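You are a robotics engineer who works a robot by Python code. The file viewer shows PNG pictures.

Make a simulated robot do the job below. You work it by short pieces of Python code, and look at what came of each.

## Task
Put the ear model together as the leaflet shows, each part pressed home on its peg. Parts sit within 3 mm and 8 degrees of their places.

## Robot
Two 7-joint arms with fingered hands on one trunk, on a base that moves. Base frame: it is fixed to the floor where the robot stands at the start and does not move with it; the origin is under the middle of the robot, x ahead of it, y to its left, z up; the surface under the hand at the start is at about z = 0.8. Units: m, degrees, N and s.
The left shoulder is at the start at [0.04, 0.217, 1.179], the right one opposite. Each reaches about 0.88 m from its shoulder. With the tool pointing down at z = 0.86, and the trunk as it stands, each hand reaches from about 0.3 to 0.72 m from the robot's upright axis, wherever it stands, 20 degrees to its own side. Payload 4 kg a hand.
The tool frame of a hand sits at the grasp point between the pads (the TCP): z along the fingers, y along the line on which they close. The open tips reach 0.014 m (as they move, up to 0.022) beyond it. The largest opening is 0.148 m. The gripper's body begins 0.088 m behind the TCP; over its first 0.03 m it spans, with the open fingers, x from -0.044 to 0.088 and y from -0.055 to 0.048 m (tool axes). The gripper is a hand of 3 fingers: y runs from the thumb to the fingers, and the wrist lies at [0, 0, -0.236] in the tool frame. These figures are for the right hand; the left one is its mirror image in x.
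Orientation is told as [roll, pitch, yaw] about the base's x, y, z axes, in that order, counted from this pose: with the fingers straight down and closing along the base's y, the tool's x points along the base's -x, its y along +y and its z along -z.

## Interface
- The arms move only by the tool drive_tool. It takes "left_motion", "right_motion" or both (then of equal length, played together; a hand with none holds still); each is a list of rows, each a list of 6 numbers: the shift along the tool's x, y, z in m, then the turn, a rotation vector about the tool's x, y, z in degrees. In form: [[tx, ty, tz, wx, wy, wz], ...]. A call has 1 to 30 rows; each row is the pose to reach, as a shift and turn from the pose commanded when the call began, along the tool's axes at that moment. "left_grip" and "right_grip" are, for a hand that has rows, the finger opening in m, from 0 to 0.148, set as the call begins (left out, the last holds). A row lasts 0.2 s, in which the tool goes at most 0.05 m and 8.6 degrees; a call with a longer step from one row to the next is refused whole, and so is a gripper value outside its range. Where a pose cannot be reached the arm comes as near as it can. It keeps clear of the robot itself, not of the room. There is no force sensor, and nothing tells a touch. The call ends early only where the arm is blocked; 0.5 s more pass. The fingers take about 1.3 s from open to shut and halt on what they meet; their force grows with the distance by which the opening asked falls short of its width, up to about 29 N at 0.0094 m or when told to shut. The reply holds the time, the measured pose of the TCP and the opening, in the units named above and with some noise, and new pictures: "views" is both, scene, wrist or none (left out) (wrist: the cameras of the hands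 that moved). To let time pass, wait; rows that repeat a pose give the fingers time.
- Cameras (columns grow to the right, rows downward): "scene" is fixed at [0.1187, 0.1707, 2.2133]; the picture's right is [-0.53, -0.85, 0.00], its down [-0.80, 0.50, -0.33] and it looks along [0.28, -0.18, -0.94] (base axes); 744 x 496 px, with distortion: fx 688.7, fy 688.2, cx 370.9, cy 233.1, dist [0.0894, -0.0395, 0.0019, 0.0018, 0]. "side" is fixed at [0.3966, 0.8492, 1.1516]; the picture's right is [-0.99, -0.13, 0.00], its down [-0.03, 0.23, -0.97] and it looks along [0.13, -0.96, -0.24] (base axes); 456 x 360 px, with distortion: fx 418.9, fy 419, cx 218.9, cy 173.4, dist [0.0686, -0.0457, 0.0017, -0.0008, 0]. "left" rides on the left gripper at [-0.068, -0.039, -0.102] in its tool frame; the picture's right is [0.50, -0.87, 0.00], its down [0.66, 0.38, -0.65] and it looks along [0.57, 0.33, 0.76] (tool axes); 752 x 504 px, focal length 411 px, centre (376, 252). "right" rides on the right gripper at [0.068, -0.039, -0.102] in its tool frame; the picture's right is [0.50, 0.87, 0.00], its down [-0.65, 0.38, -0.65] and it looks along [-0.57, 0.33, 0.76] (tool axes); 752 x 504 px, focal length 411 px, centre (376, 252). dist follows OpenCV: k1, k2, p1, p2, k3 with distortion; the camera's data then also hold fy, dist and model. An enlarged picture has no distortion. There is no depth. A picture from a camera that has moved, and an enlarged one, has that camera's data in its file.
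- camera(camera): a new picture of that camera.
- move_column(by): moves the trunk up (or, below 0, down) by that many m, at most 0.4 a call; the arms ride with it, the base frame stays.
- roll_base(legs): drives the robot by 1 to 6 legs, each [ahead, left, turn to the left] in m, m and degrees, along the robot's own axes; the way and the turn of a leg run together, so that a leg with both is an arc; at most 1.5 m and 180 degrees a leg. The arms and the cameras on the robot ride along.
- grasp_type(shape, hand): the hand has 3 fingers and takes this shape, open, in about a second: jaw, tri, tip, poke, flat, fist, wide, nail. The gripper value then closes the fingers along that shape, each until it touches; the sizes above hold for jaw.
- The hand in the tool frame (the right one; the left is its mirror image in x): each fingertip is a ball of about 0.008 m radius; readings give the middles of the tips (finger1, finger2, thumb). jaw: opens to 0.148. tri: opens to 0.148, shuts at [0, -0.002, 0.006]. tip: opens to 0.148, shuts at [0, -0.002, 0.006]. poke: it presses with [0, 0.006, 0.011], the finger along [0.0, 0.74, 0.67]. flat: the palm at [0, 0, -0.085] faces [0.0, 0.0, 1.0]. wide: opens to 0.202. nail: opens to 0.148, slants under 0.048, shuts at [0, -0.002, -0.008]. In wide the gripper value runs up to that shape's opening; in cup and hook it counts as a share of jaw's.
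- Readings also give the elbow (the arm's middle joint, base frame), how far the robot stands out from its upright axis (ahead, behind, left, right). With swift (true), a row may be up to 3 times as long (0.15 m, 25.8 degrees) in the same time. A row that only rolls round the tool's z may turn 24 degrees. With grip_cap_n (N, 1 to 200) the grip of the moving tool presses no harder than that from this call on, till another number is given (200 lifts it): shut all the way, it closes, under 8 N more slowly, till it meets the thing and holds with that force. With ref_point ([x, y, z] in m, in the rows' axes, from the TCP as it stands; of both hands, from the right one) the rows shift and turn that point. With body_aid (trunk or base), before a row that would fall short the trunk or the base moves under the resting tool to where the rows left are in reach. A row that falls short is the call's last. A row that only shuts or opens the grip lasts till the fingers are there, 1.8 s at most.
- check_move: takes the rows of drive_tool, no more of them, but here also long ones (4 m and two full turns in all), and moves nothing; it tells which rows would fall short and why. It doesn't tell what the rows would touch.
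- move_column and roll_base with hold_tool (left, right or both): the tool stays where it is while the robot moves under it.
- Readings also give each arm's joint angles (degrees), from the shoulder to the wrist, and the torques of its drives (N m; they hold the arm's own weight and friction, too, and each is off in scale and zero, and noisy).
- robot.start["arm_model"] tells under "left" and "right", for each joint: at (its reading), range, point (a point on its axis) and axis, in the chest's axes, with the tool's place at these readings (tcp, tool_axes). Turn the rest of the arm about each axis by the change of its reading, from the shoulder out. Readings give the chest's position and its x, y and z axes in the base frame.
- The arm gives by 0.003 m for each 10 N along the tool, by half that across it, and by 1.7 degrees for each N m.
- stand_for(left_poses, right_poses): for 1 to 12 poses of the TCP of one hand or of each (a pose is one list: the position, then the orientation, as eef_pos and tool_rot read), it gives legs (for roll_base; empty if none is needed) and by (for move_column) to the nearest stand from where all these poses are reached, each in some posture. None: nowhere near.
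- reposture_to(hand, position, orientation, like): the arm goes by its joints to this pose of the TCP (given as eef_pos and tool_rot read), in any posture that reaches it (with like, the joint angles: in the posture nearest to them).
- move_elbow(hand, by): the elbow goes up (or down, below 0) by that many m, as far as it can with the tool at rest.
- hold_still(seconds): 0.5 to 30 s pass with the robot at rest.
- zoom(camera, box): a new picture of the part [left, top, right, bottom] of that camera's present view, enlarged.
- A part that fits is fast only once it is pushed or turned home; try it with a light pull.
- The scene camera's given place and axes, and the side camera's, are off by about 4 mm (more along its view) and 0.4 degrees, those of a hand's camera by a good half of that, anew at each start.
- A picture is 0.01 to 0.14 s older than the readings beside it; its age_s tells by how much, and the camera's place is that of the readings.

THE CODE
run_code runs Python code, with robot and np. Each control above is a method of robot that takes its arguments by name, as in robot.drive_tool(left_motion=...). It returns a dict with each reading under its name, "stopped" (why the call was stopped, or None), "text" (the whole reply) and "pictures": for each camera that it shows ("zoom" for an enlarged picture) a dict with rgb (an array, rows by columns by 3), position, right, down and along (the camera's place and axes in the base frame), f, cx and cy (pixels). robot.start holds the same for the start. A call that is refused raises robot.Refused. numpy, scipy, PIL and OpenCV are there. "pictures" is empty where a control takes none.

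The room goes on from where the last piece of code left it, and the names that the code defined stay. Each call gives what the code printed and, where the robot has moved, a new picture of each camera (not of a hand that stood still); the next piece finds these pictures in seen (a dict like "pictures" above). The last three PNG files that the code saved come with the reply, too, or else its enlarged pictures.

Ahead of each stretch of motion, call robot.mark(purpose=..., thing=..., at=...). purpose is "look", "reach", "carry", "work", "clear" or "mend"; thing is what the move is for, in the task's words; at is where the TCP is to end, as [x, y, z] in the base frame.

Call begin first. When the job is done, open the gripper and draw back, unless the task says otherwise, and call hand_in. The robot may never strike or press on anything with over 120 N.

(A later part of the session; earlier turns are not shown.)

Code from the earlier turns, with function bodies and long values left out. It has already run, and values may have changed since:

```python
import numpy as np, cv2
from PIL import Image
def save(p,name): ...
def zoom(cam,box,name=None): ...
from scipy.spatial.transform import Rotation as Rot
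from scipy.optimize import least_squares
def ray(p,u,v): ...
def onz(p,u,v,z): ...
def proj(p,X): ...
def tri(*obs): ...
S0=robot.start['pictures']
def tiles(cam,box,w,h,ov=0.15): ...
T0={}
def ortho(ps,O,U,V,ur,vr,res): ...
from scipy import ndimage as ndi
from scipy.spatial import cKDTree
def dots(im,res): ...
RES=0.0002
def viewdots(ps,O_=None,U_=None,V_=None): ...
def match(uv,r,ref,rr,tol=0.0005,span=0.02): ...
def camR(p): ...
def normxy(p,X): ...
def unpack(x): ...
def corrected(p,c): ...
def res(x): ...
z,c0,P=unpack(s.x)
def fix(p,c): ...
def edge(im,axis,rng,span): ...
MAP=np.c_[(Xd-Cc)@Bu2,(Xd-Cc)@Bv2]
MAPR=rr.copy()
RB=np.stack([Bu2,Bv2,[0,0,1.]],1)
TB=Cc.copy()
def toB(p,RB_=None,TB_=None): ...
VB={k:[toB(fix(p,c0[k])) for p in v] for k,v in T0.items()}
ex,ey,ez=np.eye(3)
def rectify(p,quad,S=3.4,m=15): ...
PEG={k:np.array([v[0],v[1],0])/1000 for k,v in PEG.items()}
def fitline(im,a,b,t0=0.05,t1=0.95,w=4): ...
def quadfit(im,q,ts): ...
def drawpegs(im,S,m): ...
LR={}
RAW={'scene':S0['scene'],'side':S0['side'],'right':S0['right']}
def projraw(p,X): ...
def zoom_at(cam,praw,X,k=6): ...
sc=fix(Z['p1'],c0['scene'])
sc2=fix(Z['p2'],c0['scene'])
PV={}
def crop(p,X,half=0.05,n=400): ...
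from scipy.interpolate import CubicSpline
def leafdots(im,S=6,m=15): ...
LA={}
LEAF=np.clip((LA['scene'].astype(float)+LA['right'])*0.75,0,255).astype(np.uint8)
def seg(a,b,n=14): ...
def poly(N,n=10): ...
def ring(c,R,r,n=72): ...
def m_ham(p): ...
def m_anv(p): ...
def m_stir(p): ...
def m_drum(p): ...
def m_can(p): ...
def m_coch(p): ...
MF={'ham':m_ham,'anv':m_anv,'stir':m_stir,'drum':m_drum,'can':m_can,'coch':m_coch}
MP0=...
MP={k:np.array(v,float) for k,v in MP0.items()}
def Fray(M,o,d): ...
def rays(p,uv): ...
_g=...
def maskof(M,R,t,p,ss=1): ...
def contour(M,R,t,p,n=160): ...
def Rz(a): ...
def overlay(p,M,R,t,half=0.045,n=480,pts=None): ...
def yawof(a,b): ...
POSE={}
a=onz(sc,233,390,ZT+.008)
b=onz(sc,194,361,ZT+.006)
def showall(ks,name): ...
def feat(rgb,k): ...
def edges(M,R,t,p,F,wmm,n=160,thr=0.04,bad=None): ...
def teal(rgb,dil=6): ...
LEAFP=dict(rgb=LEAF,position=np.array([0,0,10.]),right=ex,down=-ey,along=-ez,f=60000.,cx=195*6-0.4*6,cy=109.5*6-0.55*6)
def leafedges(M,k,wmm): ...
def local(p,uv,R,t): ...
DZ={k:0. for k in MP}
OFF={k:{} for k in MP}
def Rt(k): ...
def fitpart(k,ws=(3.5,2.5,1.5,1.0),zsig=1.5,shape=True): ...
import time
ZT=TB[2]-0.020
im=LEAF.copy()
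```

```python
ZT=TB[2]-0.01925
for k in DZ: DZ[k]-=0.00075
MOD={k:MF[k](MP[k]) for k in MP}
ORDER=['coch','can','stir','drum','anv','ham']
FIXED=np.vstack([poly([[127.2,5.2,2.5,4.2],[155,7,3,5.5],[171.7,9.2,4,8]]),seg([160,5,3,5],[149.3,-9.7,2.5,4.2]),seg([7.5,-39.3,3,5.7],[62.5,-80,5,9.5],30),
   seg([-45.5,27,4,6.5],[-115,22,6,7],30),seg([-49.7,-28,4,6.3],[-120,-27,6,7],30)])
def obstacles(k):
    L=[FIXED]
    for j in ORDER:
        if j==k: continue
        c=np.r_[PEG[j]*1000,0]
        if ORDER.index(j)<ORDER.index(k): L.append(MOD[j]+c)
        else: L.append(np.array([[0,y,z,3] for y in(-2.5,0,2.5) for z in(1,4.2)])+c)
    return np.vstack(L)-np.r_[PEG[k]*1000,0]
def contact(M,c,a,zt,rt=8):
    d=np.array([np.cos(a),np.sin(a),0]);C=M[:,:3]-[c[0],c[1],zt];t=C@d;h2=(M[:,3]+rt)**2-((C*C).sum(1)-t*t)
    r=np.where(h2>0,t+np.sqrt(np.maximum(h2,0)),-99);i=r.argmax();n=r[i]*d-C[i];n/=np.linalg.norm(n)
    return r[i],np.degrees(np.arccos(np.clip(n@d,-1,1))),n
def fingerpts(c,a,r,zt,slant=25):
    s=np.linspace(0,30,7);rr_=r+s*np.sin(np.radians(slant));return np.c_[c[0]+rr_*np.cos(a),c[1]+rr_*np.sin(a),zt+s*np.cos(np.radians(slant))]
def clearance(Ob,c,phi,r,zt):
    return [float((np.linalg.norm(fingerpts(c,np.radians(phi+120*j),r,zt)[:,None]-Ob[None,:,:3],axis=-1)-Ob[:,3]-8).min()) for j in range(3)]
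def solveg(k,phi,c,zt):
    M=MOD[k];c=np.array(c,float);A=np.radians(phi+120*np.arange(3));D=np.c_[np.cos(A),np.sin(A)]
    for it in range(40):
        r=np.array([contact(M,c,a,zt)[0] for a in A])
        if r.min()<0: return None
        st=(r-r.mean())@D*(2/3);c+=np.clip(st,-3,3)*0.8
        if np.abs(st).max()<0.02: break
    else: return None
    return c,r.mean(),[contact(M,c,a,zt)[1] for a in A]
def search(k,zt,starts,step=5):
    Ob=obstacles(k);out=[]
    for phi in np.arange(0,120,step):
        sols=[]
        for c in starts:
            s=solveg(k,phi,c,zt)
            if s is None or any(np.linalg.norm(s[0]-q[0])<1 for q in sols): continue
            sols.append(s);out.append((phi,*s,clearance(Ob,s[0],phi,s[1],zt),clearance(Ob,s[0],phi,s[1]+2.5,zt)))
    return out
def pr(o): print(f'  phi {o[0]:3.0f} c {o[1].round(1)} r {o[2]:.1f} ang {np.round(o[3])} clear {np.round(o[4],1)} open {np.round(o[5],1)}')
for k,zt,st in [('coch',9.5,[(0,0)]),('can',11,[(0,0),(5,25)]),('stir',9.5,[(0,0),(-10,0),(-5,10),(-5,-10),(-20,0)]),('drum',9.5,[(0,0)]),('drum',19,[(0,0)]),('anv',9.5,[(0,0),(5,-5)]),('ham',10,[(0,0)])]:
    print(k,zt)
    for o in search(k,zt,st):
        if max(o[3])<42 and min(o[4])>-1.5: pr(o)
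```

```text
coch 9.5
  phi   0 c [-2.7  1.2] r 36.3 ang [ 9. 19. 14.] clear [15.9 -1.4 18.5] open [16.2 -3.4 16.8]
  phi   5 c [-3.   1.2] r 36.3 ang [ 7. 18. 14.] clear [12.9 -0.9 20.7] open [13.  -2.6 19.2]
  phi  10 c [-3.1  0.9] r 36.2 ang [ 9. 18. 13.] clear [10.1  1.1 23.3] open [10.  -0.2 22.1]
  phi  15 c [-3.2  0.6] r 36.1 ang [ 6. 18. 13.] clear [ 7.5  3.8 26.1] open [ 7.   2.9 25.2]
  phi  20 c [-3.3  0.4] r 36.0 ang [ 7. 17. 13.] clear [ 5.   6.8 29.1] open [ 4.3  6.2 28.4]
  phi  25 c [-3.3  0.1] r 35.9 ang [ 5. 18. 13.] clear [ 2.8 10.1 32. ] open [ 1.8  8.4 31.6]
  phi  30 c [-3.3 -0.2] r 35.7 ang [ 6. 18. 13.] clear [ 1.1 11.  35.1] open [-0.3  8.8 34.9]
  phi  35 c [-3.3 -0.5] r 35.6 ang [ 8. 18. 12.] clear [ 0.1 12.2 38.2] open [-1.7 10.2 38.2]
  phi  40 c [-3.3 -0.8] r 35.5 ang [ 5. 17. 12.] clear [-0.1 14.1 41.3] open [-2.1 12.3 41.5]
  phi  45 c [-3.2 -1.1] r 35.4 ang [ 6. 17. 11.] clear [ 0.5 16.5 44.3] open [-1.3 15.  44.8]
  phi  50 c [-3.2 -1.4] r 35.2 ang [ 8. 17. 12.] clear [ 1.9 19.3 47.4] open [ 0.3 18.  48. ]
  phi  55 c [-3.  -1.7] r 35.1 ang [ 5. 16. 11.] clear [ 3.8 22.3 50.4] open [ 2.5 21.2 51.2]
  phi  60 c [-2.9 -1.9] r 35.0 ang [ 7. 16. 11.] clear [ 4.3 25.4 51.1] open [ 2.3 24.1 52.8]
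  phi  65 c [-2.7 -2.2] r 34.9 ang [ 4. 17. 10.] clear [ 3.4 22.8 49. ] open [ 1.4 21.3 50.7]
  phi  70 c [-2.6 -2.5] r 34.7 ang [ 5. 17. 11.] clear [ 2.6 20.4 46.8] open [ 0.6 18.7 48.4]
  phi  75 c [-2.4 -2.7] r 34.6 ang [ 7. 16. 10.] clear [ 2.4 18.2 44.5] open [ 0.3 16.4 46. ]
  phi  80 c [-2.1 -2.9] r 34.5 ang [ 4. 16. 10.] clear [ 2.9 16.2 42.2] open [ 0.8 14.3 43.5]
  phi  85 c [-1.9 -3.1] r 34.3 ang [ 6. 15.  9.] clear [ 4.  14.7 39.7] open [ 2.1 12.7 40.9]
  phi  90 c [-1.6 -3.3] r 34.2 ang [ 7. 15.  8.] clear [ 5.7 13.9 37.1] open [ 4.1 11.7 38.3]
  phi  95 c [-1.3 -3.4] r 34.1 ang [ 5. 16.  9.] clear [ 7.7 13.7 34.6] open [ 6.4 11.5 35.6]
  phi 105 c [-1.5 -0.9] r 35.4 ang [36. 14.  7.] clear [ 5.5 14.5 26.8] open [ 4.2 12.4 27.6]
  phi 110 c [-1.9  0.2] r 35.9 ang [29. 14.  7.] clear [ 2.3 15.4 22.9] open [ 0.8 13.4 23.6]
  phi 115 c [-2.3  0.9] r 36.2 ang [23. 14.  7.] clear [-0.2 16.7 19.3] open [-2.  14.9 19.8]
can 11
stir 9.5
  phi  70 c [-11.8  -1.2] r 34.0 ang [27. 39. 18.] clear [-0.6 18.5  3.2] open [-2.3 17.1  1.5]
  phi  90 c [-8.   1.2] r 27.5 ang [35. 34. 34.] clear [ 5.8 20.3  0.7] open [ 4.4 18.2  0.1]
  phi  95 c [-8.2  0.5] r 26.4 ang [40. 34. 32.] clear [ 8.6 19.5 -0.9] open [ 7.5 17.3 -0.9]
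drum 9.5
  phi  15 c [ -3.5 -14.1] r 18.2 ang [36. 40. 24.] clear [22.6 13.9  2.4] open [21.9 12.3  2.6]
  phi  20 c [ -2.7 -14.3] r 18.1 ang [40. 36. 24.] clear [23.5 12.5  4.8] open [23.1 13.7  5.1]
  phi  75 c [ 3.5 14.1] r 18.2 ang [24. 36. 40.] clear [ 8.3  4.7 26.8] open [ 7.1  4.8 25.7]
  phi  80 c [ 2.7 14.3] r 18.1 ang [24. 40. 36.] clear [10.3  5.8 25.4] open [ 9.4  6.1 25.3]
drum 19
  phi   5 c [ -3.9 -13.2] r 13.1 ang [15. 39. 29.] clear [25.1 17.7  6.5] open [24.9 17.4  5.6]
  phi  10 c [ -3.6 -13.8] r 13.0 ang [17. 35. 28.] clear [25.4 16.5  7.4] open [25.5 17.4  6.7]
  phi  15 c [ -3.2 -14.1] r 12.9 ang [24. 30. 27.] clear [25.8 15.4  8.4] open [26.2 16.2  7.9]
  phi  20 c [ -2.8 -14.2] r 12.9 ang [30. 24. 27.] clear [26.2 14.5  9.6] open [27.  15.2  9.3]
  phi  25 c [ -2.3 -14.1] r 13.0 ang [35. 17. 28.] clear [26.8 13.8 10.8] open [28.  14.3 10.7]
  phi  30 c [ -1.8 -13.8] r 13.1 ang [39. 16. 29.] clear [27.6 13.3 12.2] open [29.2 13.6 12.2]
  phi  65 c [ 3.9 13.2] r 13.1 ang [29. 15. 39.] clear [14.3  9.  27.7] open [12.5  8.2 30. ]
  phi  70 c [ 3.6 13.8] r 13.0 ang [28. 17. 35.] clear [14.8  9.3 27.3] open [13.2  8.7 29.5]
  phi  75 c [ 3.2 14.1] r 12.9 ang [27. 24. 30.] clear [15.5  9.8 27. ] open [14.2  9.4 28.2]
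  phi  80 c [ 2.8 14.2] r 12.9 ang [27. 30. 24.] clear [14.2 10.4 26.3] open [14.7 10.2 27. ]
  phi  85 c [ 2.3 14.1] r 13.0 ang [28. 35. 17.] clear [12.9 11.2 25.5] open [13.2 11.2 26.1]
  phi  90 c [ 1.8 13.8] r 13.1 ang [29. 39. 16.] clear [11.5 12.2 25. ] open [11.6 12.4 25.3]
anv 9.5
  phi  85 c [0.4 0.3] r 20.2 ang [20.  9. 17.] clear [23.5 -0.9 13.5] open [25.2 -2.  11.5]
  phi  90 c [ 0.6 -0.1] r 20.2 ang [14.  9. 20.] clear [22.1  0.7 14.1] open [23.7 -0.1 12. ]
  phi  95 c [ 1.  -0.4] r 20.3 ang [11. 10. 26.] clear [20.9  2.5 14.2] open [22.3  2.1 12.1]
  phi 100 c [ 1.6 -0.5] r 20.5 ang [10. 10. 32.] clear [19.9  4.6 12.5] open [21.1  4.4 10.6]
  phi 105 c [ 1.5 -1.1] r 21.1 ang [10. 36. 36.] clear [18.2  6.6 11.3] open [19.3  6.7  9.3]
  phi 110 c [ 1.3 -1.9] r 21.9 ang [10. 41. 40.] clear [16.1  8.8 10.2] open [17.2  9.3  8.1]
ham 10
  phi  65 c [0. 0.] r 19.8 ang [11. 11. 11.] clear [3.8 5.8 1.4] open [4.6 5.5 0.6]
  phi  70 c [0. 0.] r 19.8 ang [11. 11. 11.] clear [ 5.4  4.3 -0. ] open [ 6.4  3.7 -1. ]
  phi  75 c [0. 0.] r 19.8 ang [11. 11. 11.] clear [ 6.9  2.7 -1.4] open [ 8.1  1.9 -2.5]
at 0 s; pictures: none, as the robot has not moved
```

```python
for k,zt,st in [('can',9.5,[(5,28)]),('can',12,[(0,0)]),('can',14,[(0,0)]),('drum',9.5,[(0,0),(-4,0),(4,0)]),('stir',9.5,[(-8,0)]),('ham',12,[(0,0)])]:
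    print(k,zt)
    for o in search(k,zt,st):
        if max(o[3])<58 and min(o[4])>-2.5: pr(o)
poses=[[POSE[k][0],POSE[k][1],0.817,0,0,60] for k in ORDER]+[[*(TB+RB@PEG[k])[:2],0.836,0,0,60] for k in ['coch','drum','ham']]
poses+=[[POSE[k][0],POSE[k][1],0.90,0,0,60] for k in ['stir','anv']]
print(robot.stand_for(right_poses=poses)['text'])
s0=S0['scene']
e1=onz(s0,200,366,ZT);e2=onz(s0,600,273,ZT);print('table edge',e1,e2);d=(e2-e1)/np.linalg.norm(e2-e1);print('dist',np.cross(e1,d)[2])
zoom('side',[230,110,456,360]);zoom('scene',[330,250,744,496]);zoom('left',[380,80,680,504])
```

```text
can 9.5
  phi   0 c [ 5.4 28.4] r 47.3 ang [36. 34. 27.] clear [13.6 46.4 -1.4] open [13.3 46.5 -1.6]
  phi   5 c [ 5.1 27.4] r 48.1 ang [36. 35. 21.] clear [16.7 41.5  2.3] open [16.6 41.4  2.7]
  phi  10 c [ 5.2 26.6] r 48.5 ang [35. 35. 15.] clear [20.  36.9  4.3] open [20.1 36.5  3.9]
  phi  15 c [ 5.4 26. ] r 48.6 ang [35. 35. 11.] clear [23.5 32.7 -0.3] open [23.8 32.  -0.9]
  phi  50 c [ 6.1 28.5] r 40.6 ang [43. 40. 45.] clear [46.5 21.8  0.4] open [48.2 19.7 -1.9]
  phi  55 c [ 5.2 29.4] r 38.5 ang [33. 40. 51.] clear [48.3 22.6  3.9] open [50.2 20.4  2. ]
  phi  65 c [ 4.1 34.7] r 36.8 ang [15. 39. 48.] clear [56.5 23.3 -0.2] open [58.5 21.1 -1.7]
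  phi  85 c [13.3 32.1] r 36.5 ang [13. 47. 38.] clear [57.8 12.6 -1.1] open [60.1 11.1 -2.4]
  phi 100 c [ 9.8 31.2] r 41.1 ang [41. 53. 37.] clear [65.3  1.3  3.5] open [66.7 -0.6  2.4]
  phi 105 c [ 8.3 30.9] r 43.1 ang [38. 47. 38.] clear [61.4 -2.2  5.7] open [61.9 -4.   4.9]
can 12
  phi   0 c [ 4.7 27.6] r 45.5 ang [52. 50. 31.] clear [13.8 45.7  0.2] open [13.5 45.7 -0.1]
  phi   5 c [ 4.6 26.4] r 46.3 ang [51. 50. 25.] clear [16.5 41.   3.4] open [16.4 40.8  3.6]
  phi  10 c [ 4.7 25.4] r 46.7 ang [51. 50. 20.] clear [19.4 36.7  5.1] open [19.5 36.2  4.7]
  phi  15 c [ 5.2 24.8] r 46.8 ang [51. 52. 17.] clear [22.6 33.   0.7] open [23.  32.1  0.1]
  phi  45 c [ 7.2 27. ] r 40.7 ang [53. 55. 43.] clear [42.6 24.7 -0.6] open [44.1 22.5 -2.7]
  phi  50 c [ 6.7 27.8] r 38.6 ang [56. 57. 49.] clear [44.7 25.3  2.5] open [46.4 23.1  0.2]
  phi  70 c [ 6.5 34.4] r 35.5 ang [13. 54. 58.] clear [56.7 23.6  0.1] open [58.8 23.5 -1.3]
  phi  75 c [ 8.7 33.5] r 35.5 ang [13. 56. 55.] clear [57.  19.8 -0.3] open [59.2 19.2 -1.4]
  phi  80 c [11.  33.1] r 35.3 ang [12. 58. 53.] clear [57.3 16.9  0.6] open [59.6 15.8 -0.7]
  phi 100 c [ 9.1 30.9] r 39.1 ang [54. 57. 53.] clear [63.7  3.6  5.3] open [65.7  1.8  4.3]
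  phi 105 c [ 7.6 30.5] r 41.2 ang [52. 51. 52.] clear [60.5  0.3  7.1] open [60.9 -1.3  6.3]
  phi 110 c [ 6.3 29.7] r 43.0 ang [52. 44. 52.] clear [55.6 -1.7  9.1] open [55.9 -2.6  8.4]
  phi 115 c [ 5.3 28.7] r 44.4 ang [51. 38. 51.] clear [50.6 -1.3 11.3] open [50.8 -2.  10.9]
can 14
  phi  15 c [0.1 0.1] r 21.0 ang [26. 23. 22.] clear [ 6.4 14.2  0.7] open [ 4.8 15.   0.1]
drum 9.5
  phi   5 c [ -4.9 -12.1] r 18.6 ang [28. 47. 29.] clear [21.9  9.9 -2.1] open [20.8  8.  -2.6]
  phi  10 c [ -4.3 -13.4] r 18.3 ang [31. 42. 26.] clear [22.1 12.3  0.1] open [21.2 10.4 -0. ]
  phi  15 c [ -3.5 -14.1] r 18.2 ang [36. 40. 24.] clear [22.6 13.9  2.4] open [21.9 12.3  2.6]
  phi  20 c [ -2.7 -14.3] r 18.1 ang [40. 36. 24.] clear [23.5 12.5  4.8] open [23.1 13.7  5.1]
  phi  25 c [ -1.7 -14.1] r 18.3 ang [43. 35. 25.] clear [24.7 11.6  7.2] open [24.6 12.5  7.6]
  phi  30 c [ -0.7 -13.4] r 18.5 ang [44. 29. 28.] clear [26.5 11.1  9.6] open [25.9 11.8 10.1]
  phi  35 c [  0.4 -12. ] r 18.9 ang [47. 26. 32.] clear [27.7 11.3 12.1] open [25.9 11.8 12.7]
  phi  40 c [ 1.7 -9.5] r 19.5 ang [51. 23. 40.] clear [24.4 12.4 14.9] open [22.5 12.7 15.5]
  phi  45 c [ 3.1 -4.8] r 19.9 ang [52. 20. 52.] clear [18.4 12.9 16.4] open [16.4 12.1 14.8]
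  phi  50 c [4.5 1.4] r 20.0 ang [53. 20. 50.] clear [11.7  8.7 17.7] open [ 9.7  8.  15.6]
  phi  55 c [5.3 7. ] r 19.6 ang [44. 22. 52.] clear [ 6.9  5.3 20.7] open [ 4.6  4.6 18.5]
  phi  60 c [ 5.3 10.1] r 19.1 ang [34. 27. 49.] clear [ 5.3  4.1 23.4] open [ 3.1  3.5 21.1]
  phi  65 c [ 4.9 12.1] r 18.6 ang [29. 28. 47.] clear [ 5.4  3.8 25.7] open [ 3.5  3.4 23.5]
  phi  70 c [ 4.3 13.4] r 18.3 ang [26. 31. 42.] clear [ 6.6  4.  27.7] open [ 5.   3.9 25.5]
  phi  75 c [ 3.5 14.1] r 18.2 ang [24. 36. 40.] clear [ 8.3  4.7 26.8] open [ 7.1  4.8 25.7]
  phi  80 c [ 2.7 14.3] r 18.1 ang [24. 40. 36.] clear [10.3  5.8 25.4] open [ 9.4  6.1 25.3]
  phi  85 c [ 1.7 14.1] r 18.3 ang [25. 43. 35.] clear [ 9.5  7.3 24.5] open [10.3  8.  25. ]
  phi  90 c [ 0.7 13.4] r 18.5 ang [28. 44. 29.] clear [ 6.9  9.4 24. ] open [ 7.6 10.3 24.7]
  phi  95 c [-0.4 12. ] r 18.9 ang [32. 47. 26.] clear [ 4.1 12.2 24.1] open [ 4.5 13.4 24.6]
  phi 100 c [-1.7  9.5] r 19.5 ang [40. 51. 23.] clear [ 0.9 12.  25.2] open [ 1.  10.2 24.4]
  phi 105 c [-3.1  4.8] r 19.9 ang [52. 52. 20.] clear [-1.8  6.3 26.7] open [-2.7  4.1 24.5]
  phi 110 c [-4.5 -1.4] r 20.0 ang [50. 53. 20.] clear [-0.8 -0.2 25.7] open [-2.9 -2.4 24.3]
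stir 9.5
  phi  45 c [-10.7   1.2] r 32.9 ang [20. 49. 29.] clear [-2.  23.2 14.9] open [-3.5 22.7 14.2]
  phi  65 c [-12.6  -0.7] r 34.6 ang [25. 32. 20.] clear [-1.8 20.9  5.7] open [-3.5 19.8  4.2]
  phi  70 c [-11.8  -1.2] r 34.0 ang [27. 39. 18.] clear [-0.6 18.5  3.2] open [-2.3 17.1  1.5]
  phi  75 c [-10.7  -1.2] r 32.9 ang [29. 49. 20.] clear [ 0.6 17.4  1.2] open [-1.  15.8 -0.8]
  phi  90 c [-8.   1.2] r 27.5 ang [35. 34. 34.] clear [ 5.8 20.3  0.7] open [ 4.4 18.2  0.1]
  phi  95 c [-8.2  0.5] r 26.4 ang [40. 34. 32.] clear [ 8.7 19.5 -0.9] open [ 7.5 17.3 -0.9]
  phi 100 c [-8.1 -0.4] r 25.4 ang [45. 35. 25.] clear [11.5 18.9 -2.3] open [10.4 16.7 -2.6]
ham 12
  phi  55 c [ 0.3 -0.6] r 19.6 ang [17. 17. 57.] clear [0.3 9.2 5.1] open [0.8 9.3 4.7]
  phi  60 c [0. 0.] r 19.3 ang [17. 17. 17.] clear [2.5 8.2 3.8] open [3.1 8.  3.2]
  phi  65 c [0. 0.] r 19.3 ang [17. 17. 17.] clear [4.  6.6 2.4] open [4.8 6.3 1.6]
  phi  70 c [0. 0.] r 19.3 ang [17. 17. 17.] clear [5.6 5.2 1.1] open [6.5 4.6 0.2]
  phi  75 c [0. 0.] r 19.3 ang [17. 17. 17.] clear [ 7.1  3.8 -0.2] open [ 8.2  2.9 -1.2]
  phi  80 c [0. 0.] r 19.3 ang [17. 17. 17.] clear [ 8.6  2.5 -1.4] open [ 9.8  1.4 -2.5]
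legs: [[0.0, -0.15, 0.0], [0.0, 0.0, 60.0]]
by: 0.1
table edge [0.4855 0.3485 0.801 ] [ 0.2109 -0.4576  0.801 ]
dist -0.3471739800947795
at 0 s; pictures: scene, side, 073_zoom.png, 074_zoom.png, 075_zoom.png
```

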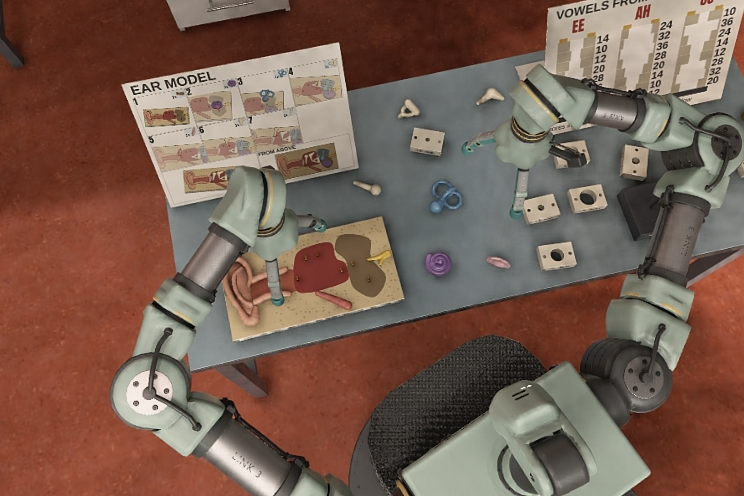

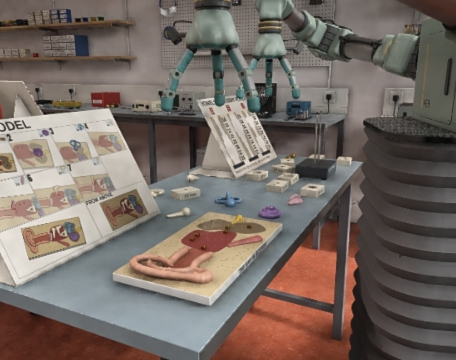

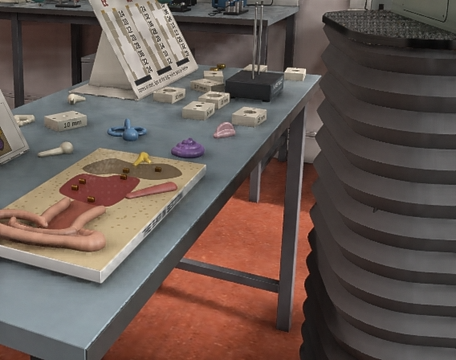

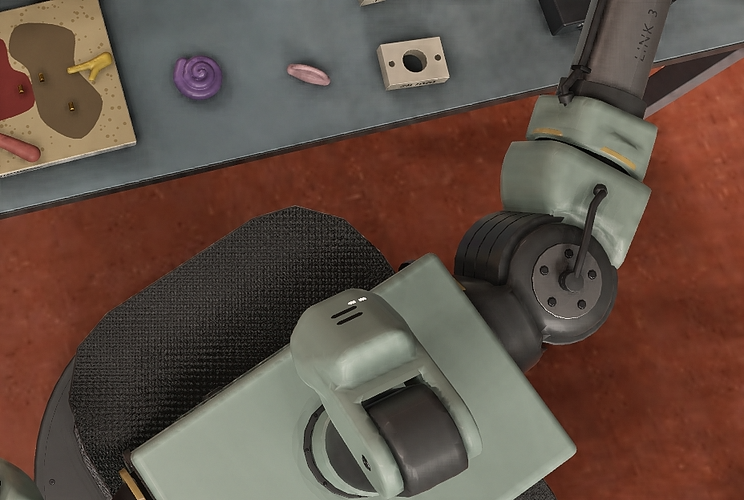

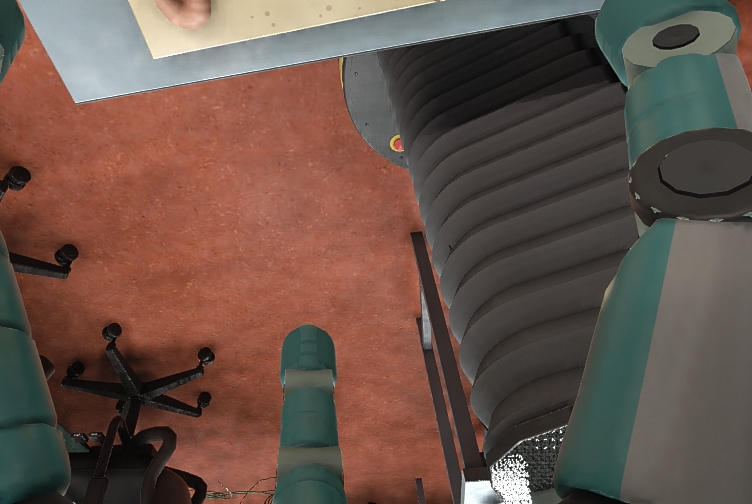

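```python
Xc,e=tri((S0['scene'],371,418),(S0['side'],392,133));print(Xc,e)
for zc in [Xc[2]]:
    COL=np.array([onz(S0['scene'],u,v,zc) for u,v in [(368,445),(371,418),(386,392),(465,343),(494,335),(524,343),(548,372)]]);print(COL)
nT=np.array([0.9466,-0.3225]);print('gap now',0.347-(COL[:,:2]@nT).max())
AM=robot.start['arm_model']
def fk(side,q):
    m=AM[side];R=np.eye(3);t=np.zeros(3);pts=[]
    for a,p,at,qq in zip(m['axis'],m['point'],m['at'],q):
        a=np.array(a)/np.linalg.norm(a);p=np.array(p);pts.append(R@p+t);Ri=Rot.from_rotvec(a*np.radians(qq-at)).as_matrix();t=t+R@(p-Ri@p);R=R@Ri
    return R@np.array(m['tcp'])+t,R@np.array(m['tool_axes']).T,np.array(pts)
R0=np.diag([-1.,1,-1])
def toolR(rpy): return Rot.from_euler('xyz',rpy,degrees=True).as_matrix()@R0
def ik(side,pos,R,stand,q0):
    Rb=Rz(stand[2]);c=np.array([stand[0],stand[1],stand[3]])+Rb@[0.007,0,0];pc=Rb.T@(np.array(pos)-c);Rc=Rb.T@R
    rg=np.array(AM[side]['range'],float);rg[6]=[-400,400]
    def f(q):
        p,Rq,_=fk(side,q);return np.r_[(p-pc)*1000,np.degrees(Rot.from_matrix(Rq@Rc.T).as_rotvec())*5,(q-q0)[:6]*0.003]
    s=least_squares(f,np.clip(q0,rg[:,0]+3,rg[:,1]-3),bounds=(rg[:,0]+2,rg[:,1]-2));pts=fk(side,s.x)[2]@Rb.T+c
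    return s.x,np.linalg.norm(s.fun[:6]),pts
qR=np.array(AM['right']['at'])
pts={k:[POSE[k][0],POSE[k][1],0.817] for k in ORDER};pts.update({'P'+k:[*(TB+RB@PEG[k])[:2],0.836] for k in ['coch','drum','ham']})
COLf=np.vstack([COL[:,:2],COL[:,:2]*[1,-1],[[0,-0.2],[-0.1,-0.2]]])
for th,sh in [(0,0.1),(0,0.17),(15,0.15),(25,0.15),(35,0.15)]:
    ext=((COLf@Rz(th)[:2,:2].T)@nT).max();fw=0.347-ext-0.045;xy=nT*fw+np.array([-0.3225,-0.9466])*sh
    print('heading',th,'xy',xy.round(3),'ext',ext.round(3))
    for k,p in pts.items():
        q,e,P_=ik('right',p,toolR([0,0,60]),[*xy,th,1.178],qR);print('   ',k,q.round(0),round(e,1),P_[3].round(2))
```

```text
[0.201  0.12   1.0514] [np.float64(3.1), np.float64(3.1)]
[[ 0.1655  0.147   1.0514]
 [ 0.198   0.1209  1.0514]
 [ 0.2196  0.0781  1.0514]
 [ 0.217  -0.0783  1.0514]
 [ 0.2023 -0.1276  1.0514]
 [ 0.165  -0.1622  1.0514]
 [ 0.1058 -0.1669  1.0514]]
gap now 0.11434888596716342
heading 0 xy [ 0.033 -0.117] ext 0.233
    coch [  70.   25.  -91.  119. -146.  110.   89.] 0.0 [ 0.4  -0.46  1.06]
    can [  71.   31.  -86.  100. -141.  106.   65.] 0.0 [ 0.39 -0.49  1.07]
    stir [  77.    5.  -68.   11. -141.   93.    8.] 29.7 [ 0.43 -0.34  1.11]
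    drum [  67.   44.  -94.  139. -150.  108.   91.] 0.0 [ 0.34 -0.57  1.07]
    anv [  76.   25.  -78.   21. -129.   97.   -4.] 0.0 [ 0.41 -0.46  1.1 ]
    ham [  74.    9.  -84.   62. -138.  104.   50.] 0.0 [ 0.43 -0.36  1.08]
    Pcoch [  73.    1.  -90.   93. -142.  111.   86.] 0.0 [ 0.43 -0.31  1.08]
    Pdrum [  76.  -21.  -90.   48. -134.  100.   69.] 16.0 [ 0.4  -0.17  1.1 ]
    Pham [  77.  -21.  -90.   39. -132.  100.   60.] 3.1 [ 0.4  -0.17  1.11]
heading 0 xy [ 0.01  -0.183] ext 0.233
    coch [  71.   14.  -91.  108. -145.  110.   89.] 0.0 [ 0.39 -0.46  1.06]
    can [  72.   20.  -86.   90. -141.  106.   66.] 0.0 [ 0.39 -0.5   1.07]
    stir [  78.   -0.  -77.   11. -131.   89.   15.] 49.0 [ 0.41 -0.37  1.11]
    drum [  69.   32.  -94.  131. -149.  111.   94.] 0.0 [ 0.36 -0.57  1.06]
    anv [  77.   15.  -71.   11. -137.   96.   -4.] 2.8 [ 0.41 -0.46  1.11]
    ham [  75.   -6.  -84.   38. -136.  101.   44.] 0.0 [ 0.4  -0.33  1.09]
    Pcoch [  74.  -10.  -89.   75. -141.  109.   80.] 0.0 [ 0.39 -0.3   1.08]
    Pdrum [  76.  -21.  -90.   50. -131.   92.   74.] 69.8 [ 0.37 -0.24  1.1 ]
    Pham [  77.  -21.  -90.   43. -130.   93.   67.] 55.4 [ 0.37 -0.24  1.11]
heading 15 xy [ 0.011 -0.162] ext 0.239
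    coch [  69.   34.  -90.  123. -145.  108.   99.] 0.0 [ 0.44 -0.45  1.07]
    can [  69.   43.  -85.  106. -139.  103.   75.] 0.0 [ 0.43 -0.51  1.08]
    stir [  77.   17.  -70.   11. -137.   96.    9.] 5.1 [ 0.47 -0.35  1.11]
    drum [ 104.   35. -145.  142. -140.   62.  141.] 5.9 [ 0.45 -0.47  1.23]
    anv [  70.   51.  -77.   52. -128.   97.   16.] 0.0 [ 0.41 -0.56  1.1 ]
    ham [  73.   23.  -82.   70. -137.  103.   59.] 0.0 [ 0.46 -0.39  1.08]
    Pcoch [  74.   11.  -88.   94. -141.  110.   92.] 0.0 [ 0.46 -0.31  1.08]
    Pdrum [  77.  -15.  -85.   38. -137.  103.   66.] 0.0 [ 0.4  -0.15  1.1 ]
    Pham [  77.   -9.  -84.   41. -137.  103.   64.] 0.0 [ 0.42 -0.18  1.1 ]
heading 25 xy [ 0.016 -0.164] ext 0.234
    coch [  68.   45.  -91.  131. -146.  106.  108.] 0.0 [ 0.48 -0.45  1.08]
    can [  68.   57.  -86.  115. -137.   99.   84.] 0.0 [ 0.46 -0.52  1.1 ]
    stir [  72.   44.  -77.   46. -129.   98.   27.] 0.0 [ 0.49 -0.44  1.1 ]
    drum [ 101.   48. -145.  142. -139.   65.  136.] 34.8 [ 0.49 -0.47  1.2 ]
    anv [  67.   69.  -81.   65. -118.   90.   24.] 0.0 [ 0.42 -0.58  1.12]
    ham [  71.   39.  -82.   83. -136.  102.   68.] 0.0 [ 0.49 -0.4   1.08]
    Pcoch [  73.   23.  -87.  104. -141.  110.  100.] 0.0 [ 0.5  -0.31  1.08]
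    Pdrum [  76.    2.  -84.   59. -138.  105.   78.] 0.0 [ 0.46 -0.18  1.09]
    Pham [  76.    8.  -84.   62. -138.  106.   75.] 0.0 [ 0.48 -0.21  1.09]
heading 35 xy [ 0.021 -0.166] ext 0.228
    coch [  67.   56.  -93.  139. -148.  103.  118.] 0.0 [ 0.52 -0.43  1.09]
    can [  69.   71.  -92.  124. -135.   91.   93.] 0.0 [ 0.48 -0.51  1.13]
    stir [  68.   63.  -79.   63. -123.   93.   37.] 0.0 [ 0.51 -0.47  1.11]
    drum [  98.   64. -145.  142. -139.   67.  129.] 61.4 [ 0.51 -0.48  1.18]
    anv [  75.   86.  -99.   74. -107.   79.   30.] 0.0 [ 0.43 -0.58  1.16]
    ham [  69.   54.  -82.   95. -133.   99.   76.] 0.0 [ 0.52 -0.42  1.1 ]
    Pcoch [  72.   35.  -87.  114. -141.  109.  109.] 0.0 [ 0.53 -0.3   1.08]
    Pdrum [  75.   17.  -84.   74. -138.  107.   88.] 0.0 [ 0.51 -0.18  1.09]
    Pham [  74.   23.  -83.   77. -138.  106.   84.] 0.0 [ 0.52 -0.22  1.09]
at 0 s; pictures: none, as the robot has not moved
```

```python
pts['stirUp']=[POSE['stir'][0],POSE['stir'][1],0.88];pts['drumUp']=[POSE['drum'][0],POSE['drum'][1],0.88]
for th,sh,up in [(20,0.11,0.05),(22,0.13,0.06),(25,0.15,0.07),(25,0.12,0.08)]:
    ext=((COLf@Rz(th)[:2,:2].T)@nT).max();fw=0.347-ext-0.05;xy=nT*fw+np.array([-0.3225,-0.9466])*sh
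    print('heading',th,'xy',xy.round(3),'ext',ext.round(3),'up',up)
    for k,p in pts.items():
        q,e,P_=ik('right',p,toolR([0,0,60]),[*xy,th,1.178+up],np.array([95,50,-85,100,-130,125,60.]));print('   ',k,q.round(0),round(e,1),P_[3].round(2))
```

```text
heading 20 xy [ 0.021 -0.123] ext 0.238 up 0.05
    coch [  64.   45.  -97.  127. -150.   99.  105.] 0.0 [ 0.45 -0.45  1.11]
    can [  64.   55.  -89.  110. -138.   91.   81.] 0.0 [ 0.43 -0.5   1.13]
    stir [  69.   34.  -77.   28. -126.   91.   17.] 0.0 [ 0.48 -0.37  1.12]
    drum [  91.   51. -145.  142. -156.   69.  135.] 7.7 [ 0.46 -0.49  1.21]
    anv [  62.   60.  -77.   51. -119.   86.   15.] 0.0 [ 0.41 -0.53  1.14]
    ham [  67.   35.  -84.   79. -135.   95.   65.] 0.0 [ 0.47 -0.39  1.11]
    Pcoch [  69.   23.  -92.  104. -143.  103.  100.] 0.0 [ 0.48 -0.31  1.11]
    Pdrum [  71.    1.  -87.   60. -138.  100.   79.] 0.0 [ 0.45 -0.17  1.11]
    Pham [  71.    6.  -86.   62. -137.  100.   75.] 0.0 [ 0.46 -0.2   1.12]
    stirUp [  75.   40.  -79.   41. -129.   99.   20.] 0.0 [ 0.48 -0.41  1.16]
    drumUp [ 104.   53. -145.  142. -134.   66.  123.] 36.5 [ 0.45 -0.5   1.26]
heading 22 xy [ 0.015 -0.143] ext 0.236 up 0.06
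    coch [  63.   44.  -97.  125. -150.   98.  107.] 0.0 [ 0.46 -0.45  1.11]
    can [  63.   54.  -89.  109. -139.   90.   83.] 0.0 [ 0.44 -0.5   1.13]
    stir [  69.   33.  -76.   26. -126.   89.   18.] 0.0 [ 0.48 -0.38  1.13]
    drum [  83.   53. -136.  142. -158.   76.  132.] 1.3 [ 0.46 -0.5   1.19]
    anv [  60.   61.  -77.   52. -118.   84.   18.] 0.0 [ 0.42 -0.54  1.14]
    ham [  66.   35.  -84.   77. -135.   94.   66.] 0.0 [ 0.47 -0.39  1.12]
    Pcoch [  68.   22.  -92.  101. -143.  102.  100.] 0.0 [ 0.48 -0.31  1.11]
    Pdrum [  71.   -0.  -87.   55. -138.   98.   78.] 0.0 [ 0.44 -0.17  1.12]
    Pham [  71.    5.  -86.   57. -137.   98.   74.] 0.0 [ 0.46 -0.2   1.12]
    stirUp [  74.   40.  -79.   41. -128.   97.   22.] 0.0 [ 0.48 -0.41  1.16]
    drumUp [ 102.   50. -145.  142. -138.   66.  130.] 31.8 [ 0.46 -0.49  1.27]
heading 25 xy [ 0.011 -0.162] ext 0.234 up 0.07
    coch [  62.   44.  -97.  124. -150.   96.  109.] 0.0 [ 0.46 -0.44  1.11]
    can [  62.   54.  -90.  108. -139.   88.   86.] 0.0 [ 0.45 -0.5   1.14]
    stir [  67.   36.  -76.   29. -125.   88.   21.] 0.0 [ 0.48 -0.39  1.13]
    drum [  60.   59. -108.  141. -162.   92.  118.] 0.0 [ 0.43 -0.54  1.14]
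    anv [  58.   63.  -77.   55. -115.   81.   22.] 0.0 [ 0.42 -0.55  1.15]
    ham [  65.   36.  -83.   75. -135.   93.   68.] 0.0 [ 0.48 -0.39  1.12]
    Pcoch [  67.   22.  -91.   98. -143.  100.  101.] 0.0 [ 0.48 -0.3   1.11]
    Pdrum [  70.   -1.  -86.   50. -137.   96.   77.] 0.0 [ 0.44 -0.16  1.13]
    Pham [  70.    5.  -85.   53. -137.   96.   74.] 0.0 [ 0.45 -0.2   1.13]
    stirUp [  72.   42.  -78.   43. -128.   96.   26.] 0.0 [ 0.49 -0.43  1.17]
    drumUp [ 100.   49. -145.  142. -141.   66.  136.] 29.1 [ 0.48 -0.47  1.27]
heading 25 xy [ 0.021 -0.134] ext 0.234 up 0.08
    coch [  60.   48.  -98.  126. -153.   94.  110.] 0.0 [ 0.46 -0.44  1.12]
    can [  60.   58.  -91.  110. -139.   85.   86.] 0.0 [ 0.45 -0.5   1.15]
    stir [  64.   40.  -75.   34. -124.   87.   22.] 0.0 [ 0.49 -0.39  1.14]
    drum [  73.   60. -130.  141. -162.   79.  128.] 5.1 [ 0.45 -0.51  1.18]
    anv [  55.   65.  -77.   53. -112.   79.   19.] 0.0 [ 0.42 -0.54  1.16]
    ham [  63.   40.  -84.   80. -135.   91.   69.] 0.0 [ 0.48 -0.39  1.13]
    Pcoch [  66.   26.  -92.  104. -145.   99.  104.] 0.0 [ 0.49 -0.3   1.12]
    Pdrum [  68.    5.  -87.   61. -139.   97.   82.] 0.0 [ 0.46 -0.17  1.13]
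    Pham [  68.   11.  -86.   63. -138.   96.   79.] 0.0 [ 0.47 -0.2   1.13]
    stirUp [  70.   47.  -78.   47. -127.   94.   26.] 0.0 [ 0.49 -0.42  1.17]
    drumUp [  96.   57. -145.  142. -145.   67.  129.] 34.9 [ 0.47 -0.49  1.26]
at 0 s; pictures: none, as the robot has not moved
```

```python
s0=fix(S0['scene'],c0['scene']);d0=fix(S0['side'],c0['side'])
print('vowel TL',tri((s0,548,8),(d0,199,101)));print('vowel BL',tri((s0,545,135),(d0,236,177)))
print('ear TR',tri((s0,339,42),(d0,109,108)));print('ear BR',tri((s0,358,168),(d0,161,212)));print('ear BL',onz(s0,171,207,ZT),'TL',onz(s0,122,84,1.0))
print('vowel foot',onz(s0,515,66,ZT),onz(d0,190,171,ZT))
for n,(u,v) in {'14':(541,207),'28':(556,255),'36':(587,198),'32':(570,152),'17':(635,160),'10':(428,140)}.items(): print(n,onz(s0,u,v,ZT+.02))
print('stand',onz(s0,618,195,ZT+.03),onz(s0,634,240,ZT+.03),'rod top',tri((s0,655,205),(d0,319,114)))
def ok(p,st): return ik('right',p,toolR([0,0,60]),st,np.array([80,50,-90,100,-140,100,60.]))[1]
for th in [15,20,25,30]:
  for sh in [0.15,0.19,0.23]:
    ext=((COLf@Rz(th)[:2,:2].T)@nT).max();fw=0.347-ext-0.045;xy=nT*fw+np.array([-0.3225,-0.9466])*sh;row=[]
    for up in [0.03,0.07,0.11]:
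        st=[*xy,th,1.178+up];row.append([round(ok(np.array(pts[k])+d,st)) for k,d in [('stir',[.015,0,0]),('drum',[-.005,0,.03]),('Pdrum',[.01,.01,0])]])
    print(th,sh,xy.round(3),row)
```

```text
vowel TL (array([ 0.6642, -0.5917,  1.0633]), [np.float64(5.6), np.float64(5.6)])
vowel BL (array([ 0.5251, -0.5523,  0.8057]), [np.float64(0.4), np.float64(0.4)])
ear TR (array([ 0.825 , -0.2036,  1.0668]), [np.float64(0.7), np.float64(0.7)])
ear BR (array([ 0.6824, -0.1517,  0.8072]), [np.float64(0.7), np.float64(0.7)])
ear BL [0.826 0.243 0.801] TL [1.0142 0.1934 1.    ]
vowel foot [ 0.7095 -0.6052  0.801 ] [ 0.7057 -0.6424  0.801 ]
14 [ 0.3859 -0.432   0.821 ]
28 [ 0.2822 -0.3922  0.821 ]
36 [ 0.3498 -0.5273  0.821 ]
32 [ 0.4568 -0.5648  0.821 ]
17 [ 0.3653 -0.6705  0.821 ]
10 [ 0.6512 -0.3178  0.821 ]
stand [ 0.3185 -0.5815  0.831 ] [ 0.2213 -0.5441  0.831 ] rod top (array([ 0.2497, -0.5207,  1.0253]), [np.float64(11.1), np.float64(11.1)])
15 0.15 [ 0.011 -0.162] [[22, 9, 5], [30, 0, 12], [40, 0, 21]]
15 0.19 [-0.002 -0.2  ] [[33, 0, 34], [41, 0, 41], [52, 0, 50]]
15 0.23 [-0.015 -0.238] [[46, 0, 64], [54, 0, 71], [65, 0, 79]]
20 0.15 [ 0.013 -0.163] [[8, 23, 0], [16, 5, 0], [26, 0, 5]]
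20 0.19 [-0.    -0.201] [[19, 5, 16], [27, 0, 24], [37, 0, 33]]
20 0.23 [-0.013 -0.238] [[31, 0, 46], [40, 0, 53], [50, 0, 62]]
25 0.15 [ 0.016 -0.164] [[0, 38, 0], [2, 19, 0], [12, 2, 0]]
25 0.19 [ 0.003 -0.202] [[4, 20, 1], [12, 3, 8], [23, 0, 18]]
25 0.23 [-0.01 -0.24] [[16, 0, 29], [25, 0, 37], [35, 0, 46]]
30 0.15 [ 0.019 -0.165] [[0, 52, 0], [0, 32, 0], [0, 12, 0]]
30 0.19 [ 0.006 -0.203] [[0, 35, 0], [0, 16, 0], [9, 0, 3]]
30 0.23 [-0.007 -0.241] [[1, 15, 14], [10, 0, 22], [20, 0, 31]]
at 0 s; pictures: none, as the robot has not moved
```

```python
robot.mark(purpose='reach',thing='cochlea',at=[0.4025,-0.1786,0.817])
r=robot.roll_base(legs=[[-0.017,-0.160,24]]);print(r['text'])
```

```text
t: 2.1
left_eef_pos: [0.4298, 0.1565, 1.104]
left_tool_rot: [0.2, 0.1, 24.3]
left_gripper_width: 0.1479
left_shape: jaw
left_fingertips: [[-0.0707, 0.0411, 0.006], [0.0715, 0.0419, 0.0062], [-0.0004, -0.0818, 0.0057]]
left_joint angles: [111.7, 26.1, -93.4, 90.3, -110.5, 118.2, -65.2]
left_joint torques: [17.02, -0.56, 6.55, -0.95, -0.08, -0.05, 0.01]
left_elbow: [0.1944, 0.3121, 1.3008]
right_eef_pos: [0.5252, -0.2652, 1.0998]
right_tool_rot: [0.2, 0.1, 24.2]
right_gripper_width: 0.1475
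right_shape: jaw
right_fingertips: [[0.071, 0.0408, 0.0062], [-0.0718, 0.0407, 0.0055], [0.0003, -0.0824, 0.0055]]
right_joint angles: [105.7, 58.1, -79.8, 111.4, -126.2, 138.9, 93.6]
right_joint torques: [13.85, -2.72, 6.55, -1.05, -0.03, -0.1, 0.02]
right_elbow: [0.4489, -0.5168, 1.2474]
trunk travel left (down, up): [-0.35, 0.156]
robot x, y, heading: [0.0129, -0.1578, 24.2]
stands out: [0.601, 0.276, 0.414, 0.585]
chest position: [0.0209, -0.1537, 1.1788]
chest axes: [[0.9119, 0.4104, -0.0045], [-0.4104, 0.9119, 0.0019], [0.0049, 0.0001, 1.0]]
at 2 s; pictures: scene, right, left, side
```

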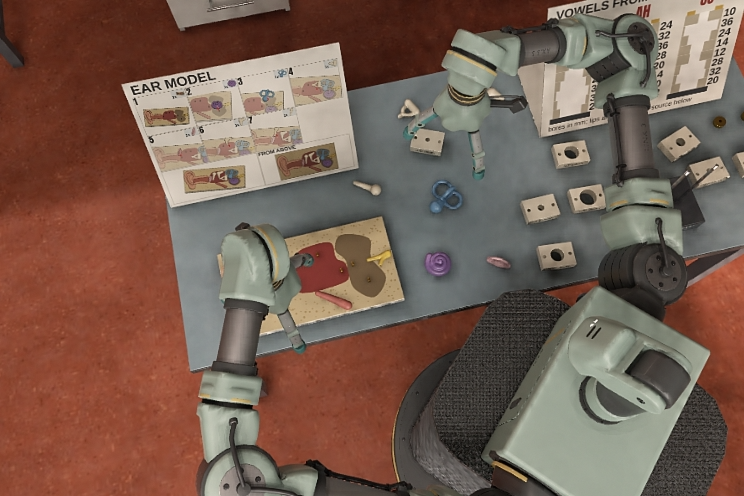

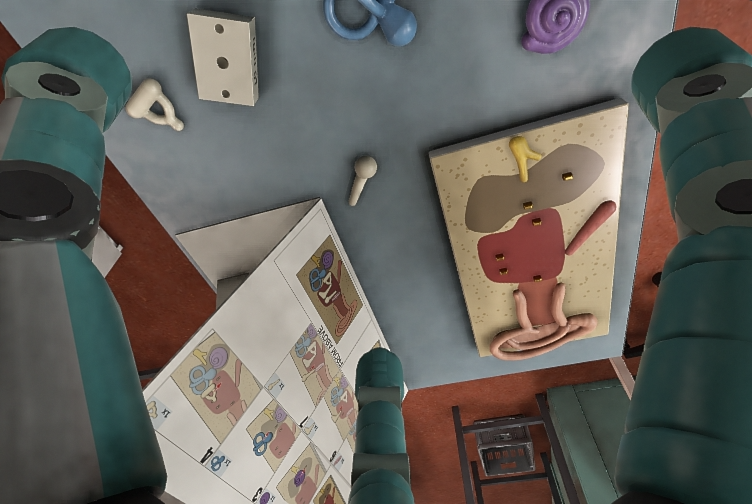

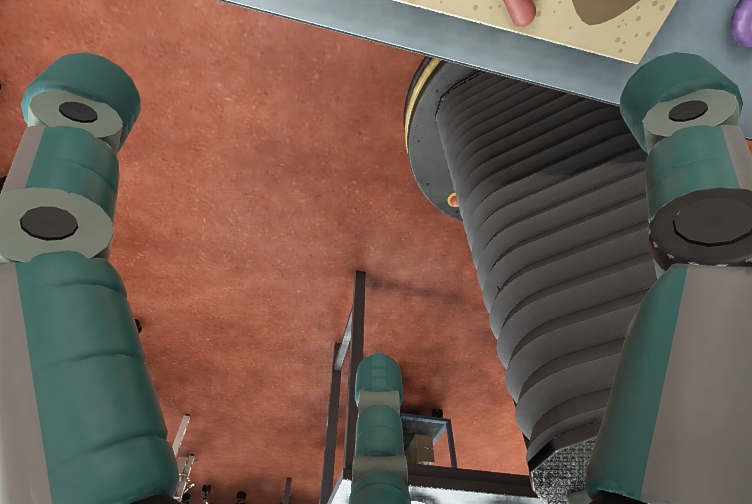

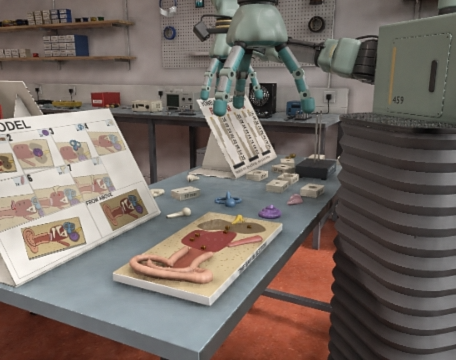

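```python
LAST=r;CAL={k:c0[k].copy() for k in c0};HE=[]
def pnp(o,R,XB,xy,f):
    def g(c):
        oo=o+R@c[:3];RR=R@Rot.from_rotvec(c[3:]).as_matrix();Y=(XB-oo)@RR;return ((Y[:,:2]/Y[:,2:]-xy)*f).ravel()
    s=least_squares(g,np.zeros(6),x_scale=1e-3,loss='soft_l1',f_scale=0.3);c=s.x
    cov=np.linalg.inv(s.jac.T@s.jac)*0.3**2
    return o+R@c[:3],R@Rot.from_rotvec(c[3:]).as_matrix(),np.median(np.abs(s.fun)),np.sqrt(np.diag(cov))
def setpose(p,o,R):
    q=dict(p);q.update(position=o,right=R[:,0],down=R[:,1],along=R[:,2]);return q
def boardview(cam,k=None,quiet=False,add=True,span=0.008):
    raw=robot.camera(camera=cam)['pictures'][cam];h,w=raw['rgb'].shape[:2];pb=toB(fix(raw,CAL[cam]))
    X=np.c_[MAP,np.zeros(len(MAP))];dep=(X-pb['position'])@pb['along'];q=projraw(pb,X);v=(dep>0.03)&(q[:,0]>0)&(q[:,0]<w)&(q[:,1]>0)&(q[:,1]<h)
    if v.sum()<6: print('board not seen');return None
    if k is None: k=float(np.clip(np.median(dep[v])/raw['f']/0.00016,2.5,6))
    bw,bh=int(w/k),int(h/k);l,t=np.maximum(q[v].min(0)-8,0);r_,b=np.minimum(q[v].max(0)+8,[w,h]);l=min(l,w-bw);t=min(t,h-bh)
    ts=tiles(cam,[l,t,max(r_,l+bw),max(b,t+bh)],bw,bh);tb=[toB(fix(p,CAL[cam])) for p in ts]
    o,R=tb[0]['position'],camR(tb[0])
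    for it in range(2):
        tb=[setpose(p,o,R) for p in tb]
        im=ortho(tb,np.zeros(3),ex,ey,(-0.13,0.19),(-0.105,0.105),RES);d=dots(im,RES);uv=np.c_[-0.13+d[:,0]*RES,0.105-d[:,1]*RES]
        if it==0: i,j,_,md=match(uv,d[:,2],MAP,MAPR,0.0006,span)
        else:
            dd,j=cKDTree(MAP).query(uv);i=np.where(dd<0.0004)[0];j=j[i]
        xy=normxy(tb[0],np.c_[uv[i],np.zeros(len(i))]);o,R,e,sd=pnp(o,R,X[j],xy,tb[0]['f'])
    out=dict(cam=cam,o=o,R=R,rep=(np.array(ts[0]['position']),camR(ts[0])),raw=raw,tiles=[setpose(p,o,R) for p in ts],n=len(i),sd=sd,obs=(j,xy),ortho=im)
    if not quiet: print(cam,'dots',len(i),'of',len(uv),'res px',round(e,2),'sd',(sd[:3]*1000).round(2),np.degrees(sd[3:]).round(3),'vs model mm',((o-pb['position'])*1000).round(2),'deg',np.degrees(Rot.from_matrix(R@camR(pb).T).as_rotvec()).round(2))
    if add and cam in('left','right'): HE.append(out)
    return out
for cam in ['right','left']:
    p=T0[cam][0];HE.append(dict(cam=cam,o=VB[cam][0]['position'],R=camR(VB[cam][0]),rep=(np.array(p['position']),camR(p)),sd=np.full(6,1e-4),old=True))
V=boardview('right',span=0.015);Vs=boardview('scene');Vd=boardview('side')
# motion helpers
CMD={s:(np.array(LAST[s+'_eef_pos']),toolR(LAST[s+'_tool_rot'])) for s in('left','right')}
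def rpy(R): return Rot.from_matrix(R@R0).as_euler('xyz',degrees=True)
def plan(side,wps,Rend=None,dyaw=None,n=None,vmax=0.04,wmax=7.5,rot=(0,1)):
    p0,Rs=CMD[side];W=np.array([p0]+[np.array(w,float) for w in wps])
    u=np.linspace(0,1,400);Pp=W[None].repeat(len(u),0)
    while Pp.shape[1]>1: Pp=Pp[:,:-1]*(1-u)[:,None,None]+Pp[:,1:]*u[:,None,None]
    Pp=Pp[:,0];sl=np.r_[0,np.cumsum(np.linalg.norm(np.diff(Pp,axis=0),axis=1))];L=sl[-1]
    if Rend is None: Rend=Rz(dyaw or 0)@Rs
    if dyaw is None: dyaw=(rpy(Rend)[2]-rpy(Rs)[2]+180)%360-180
    tilt=Rot.from_matrix(Rs.T@Rz(-dyaw)@Rend).as_rotvec();ang=np.hypot(dyaw,np.degrees(np.linalg.norm(tilt)))
    if n is None: n=int(np.clip(np.ceil(max(1.3*L/vmax,1.3*ang/wmax/(rot[1]-rot[0]))),2,30))
    def ease(x):
        x=np.clip(x,0,1);a=0.22;v=1/(1-a);return np.where(x<a,v*x*x/2/a,np.where(x>1-a,1-v*(1-x)**2/2/a,v*(x-a/2)))
    out=[]
    for x in np.arange(1,n+1)/n:
        s=ease(x)*L;p=np.array([np.interp(s,sl,Pp[:,i]) for i in range(3)]) if L>1e-9 else p0;e=float(ease((x-rot[0])/(rot[1]-rot[0])))
        out.append((p,Rz(dyaw*e)@Rs@Rot.from_rotvec(tilt*e).as_matrix()))
    return out
def rows(side,path):
    p0,Rs=CMD[side];return [[*map(float,Rs.T@(p-p0)),*map(float,np.degrees(Rot.from_matrix(Rs.T@R).as_rotvec()))] for p,R in path]
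def check(**kw): print(robot.check_move(**{s+'_motion':rows(s,p) for s,p in kw.items()})['text'])
def brief(r,sides=('right',)):
    print('t',r['t'],'stopped',r['stopped'],'chest z',r['chest position'][2])
    for s in sides:
        print(s,'pos',np.array(r[s+'_eef_pos']),'rot',r[s+'_tool_rot'],'-cmd mm',((np.array(r[s+'_eef_pos'])-CMD[s][0])*1000).round(1),'w',r[s+'_gripper_width'],'q',r[s+'_joint angles'],'tau',r[s+'_joint torques'],'elbow',r[s+'_elbow'])
        F=np.array(r[s+'_fingertips']);print('   tips r',(np.hypot(F[:,0],F[:,1])*1000).round(1),'z',F[:,2]*1000,'dir',np.degrees(np.arctan2(F[:,1],F[:,0])).round(1))
def go(right=None,left=None,**kw):
    global LAST
    a={};
    for s,p in(('right',right),('left',left)):
        if p is not None: a[s+'_motion']=rows(s,p)
    r=robot.drive_tool(**a,**kw);LAST=r
    for s,p in(('right',right),('left',left)):
        if p is not None: CMD[s]=p[-1]
    brief(r,[s[:-7] for s in a])
    if r['stopped'] or 'short' in r['text']: print(r['text'])
    return r
# left hand: out of the way, its camera facing the board
tgt=TB+RB@[0.045,0.005,0.005];hd=-38;pit=26
al=np.array([np.cos(np.radians(hd))*np.cos(np.radians(pit)),np.sin(np.radians(hd))*np.cos(np.radians(pit)),-np.sin(np.radians(pit))])
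axis=np.array([np.sin(np.radians(hd)),-np.cos(np.radians(hd)),0]);RL=Rot.from_rotvec(axis*np.radians(49.2-pit)).as_matrix()@toolR([0,0,hd-150])
camL=tgt-al*0.39;pL=camL-RL@[-0.068,-0.039,-0.102];print(camL,pL,rpy(RL),RL@[0.57,0.33,0.76],al)
for t in LAST['left_fingertips']: print(pL+RL@t)
pl=plan('left',[[0.33,0.25,1.08],pL],Rend=RL,dyaw=hd+210-24.3,n=27)
gc=np.array([*(np.array(POSE['coch'][:2])+(Rz(POSE['coch'][2])@[-3.3,0.4,0])[:2]/1000),ZT+0.0095+0.006]);psi=POSE['coch'][2]+20-30+240;print(gc,psi)
pr_=plan('right',[[gc[0],gc[1],1.0],gc+[0,0,0.055]],Rend=toolR([0,0,psi]),n=27)
check(left=pl,right=pr_)
```

```text
right dots 116 of 126 res px 0.05 sd [0.07 0.07 0.05] [0.008 0.008 0.005] vs model mm [-1.58 -1.41 -1.25] deg [ 0.04  0.02 -0.01]
scene dots 102 of 107 res px 0.03 sd [1.07 1.05 0.19] [0.041 0.042 0.01 ] vs model mm [0.02 2.14 0.98] deg [-0.09 -0.    0.01]
side dots 102 of 112 res px 0.07 sd [0.15 0.16 0.13] [0.01  0.009 0.01 ] vs model mm [ 0.28 -0.19  0.43] deg [-0.01  0.03  0.02]
[0.2351 0.2405 0.9962] [0.3237 0.1716 0.9334] [ 12.0956  19.9478 174.1348] [ 0.7125 -0.5577 -0.4391] [ 0.7083 -0.5534 -0.4384]
[0.2524 0.1373 0.9118]
[0.3853 0.1228 0.9603]
[0.3391 0.2492 0.9119]
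[ 0.404  -0.1756  0.8165] 120.77294830073961
every row is in reach
left fingertips at the last pose, as now bent (base frame): [[0.252, 0.138, 0.913], [0.385, 0.124, 0.961], [0.339, 0.249, 0.913]]
right fingertips at the last pose, as now bent (base frame): [[0.404, -0.256, 0.868], [0.332, -0.134, 0.868], [0.474, -0.132, 0.868]]
at 2 s; pictures: scene, side, 097_zoom.png, 098_zoom.png, 099_zoom.png
```

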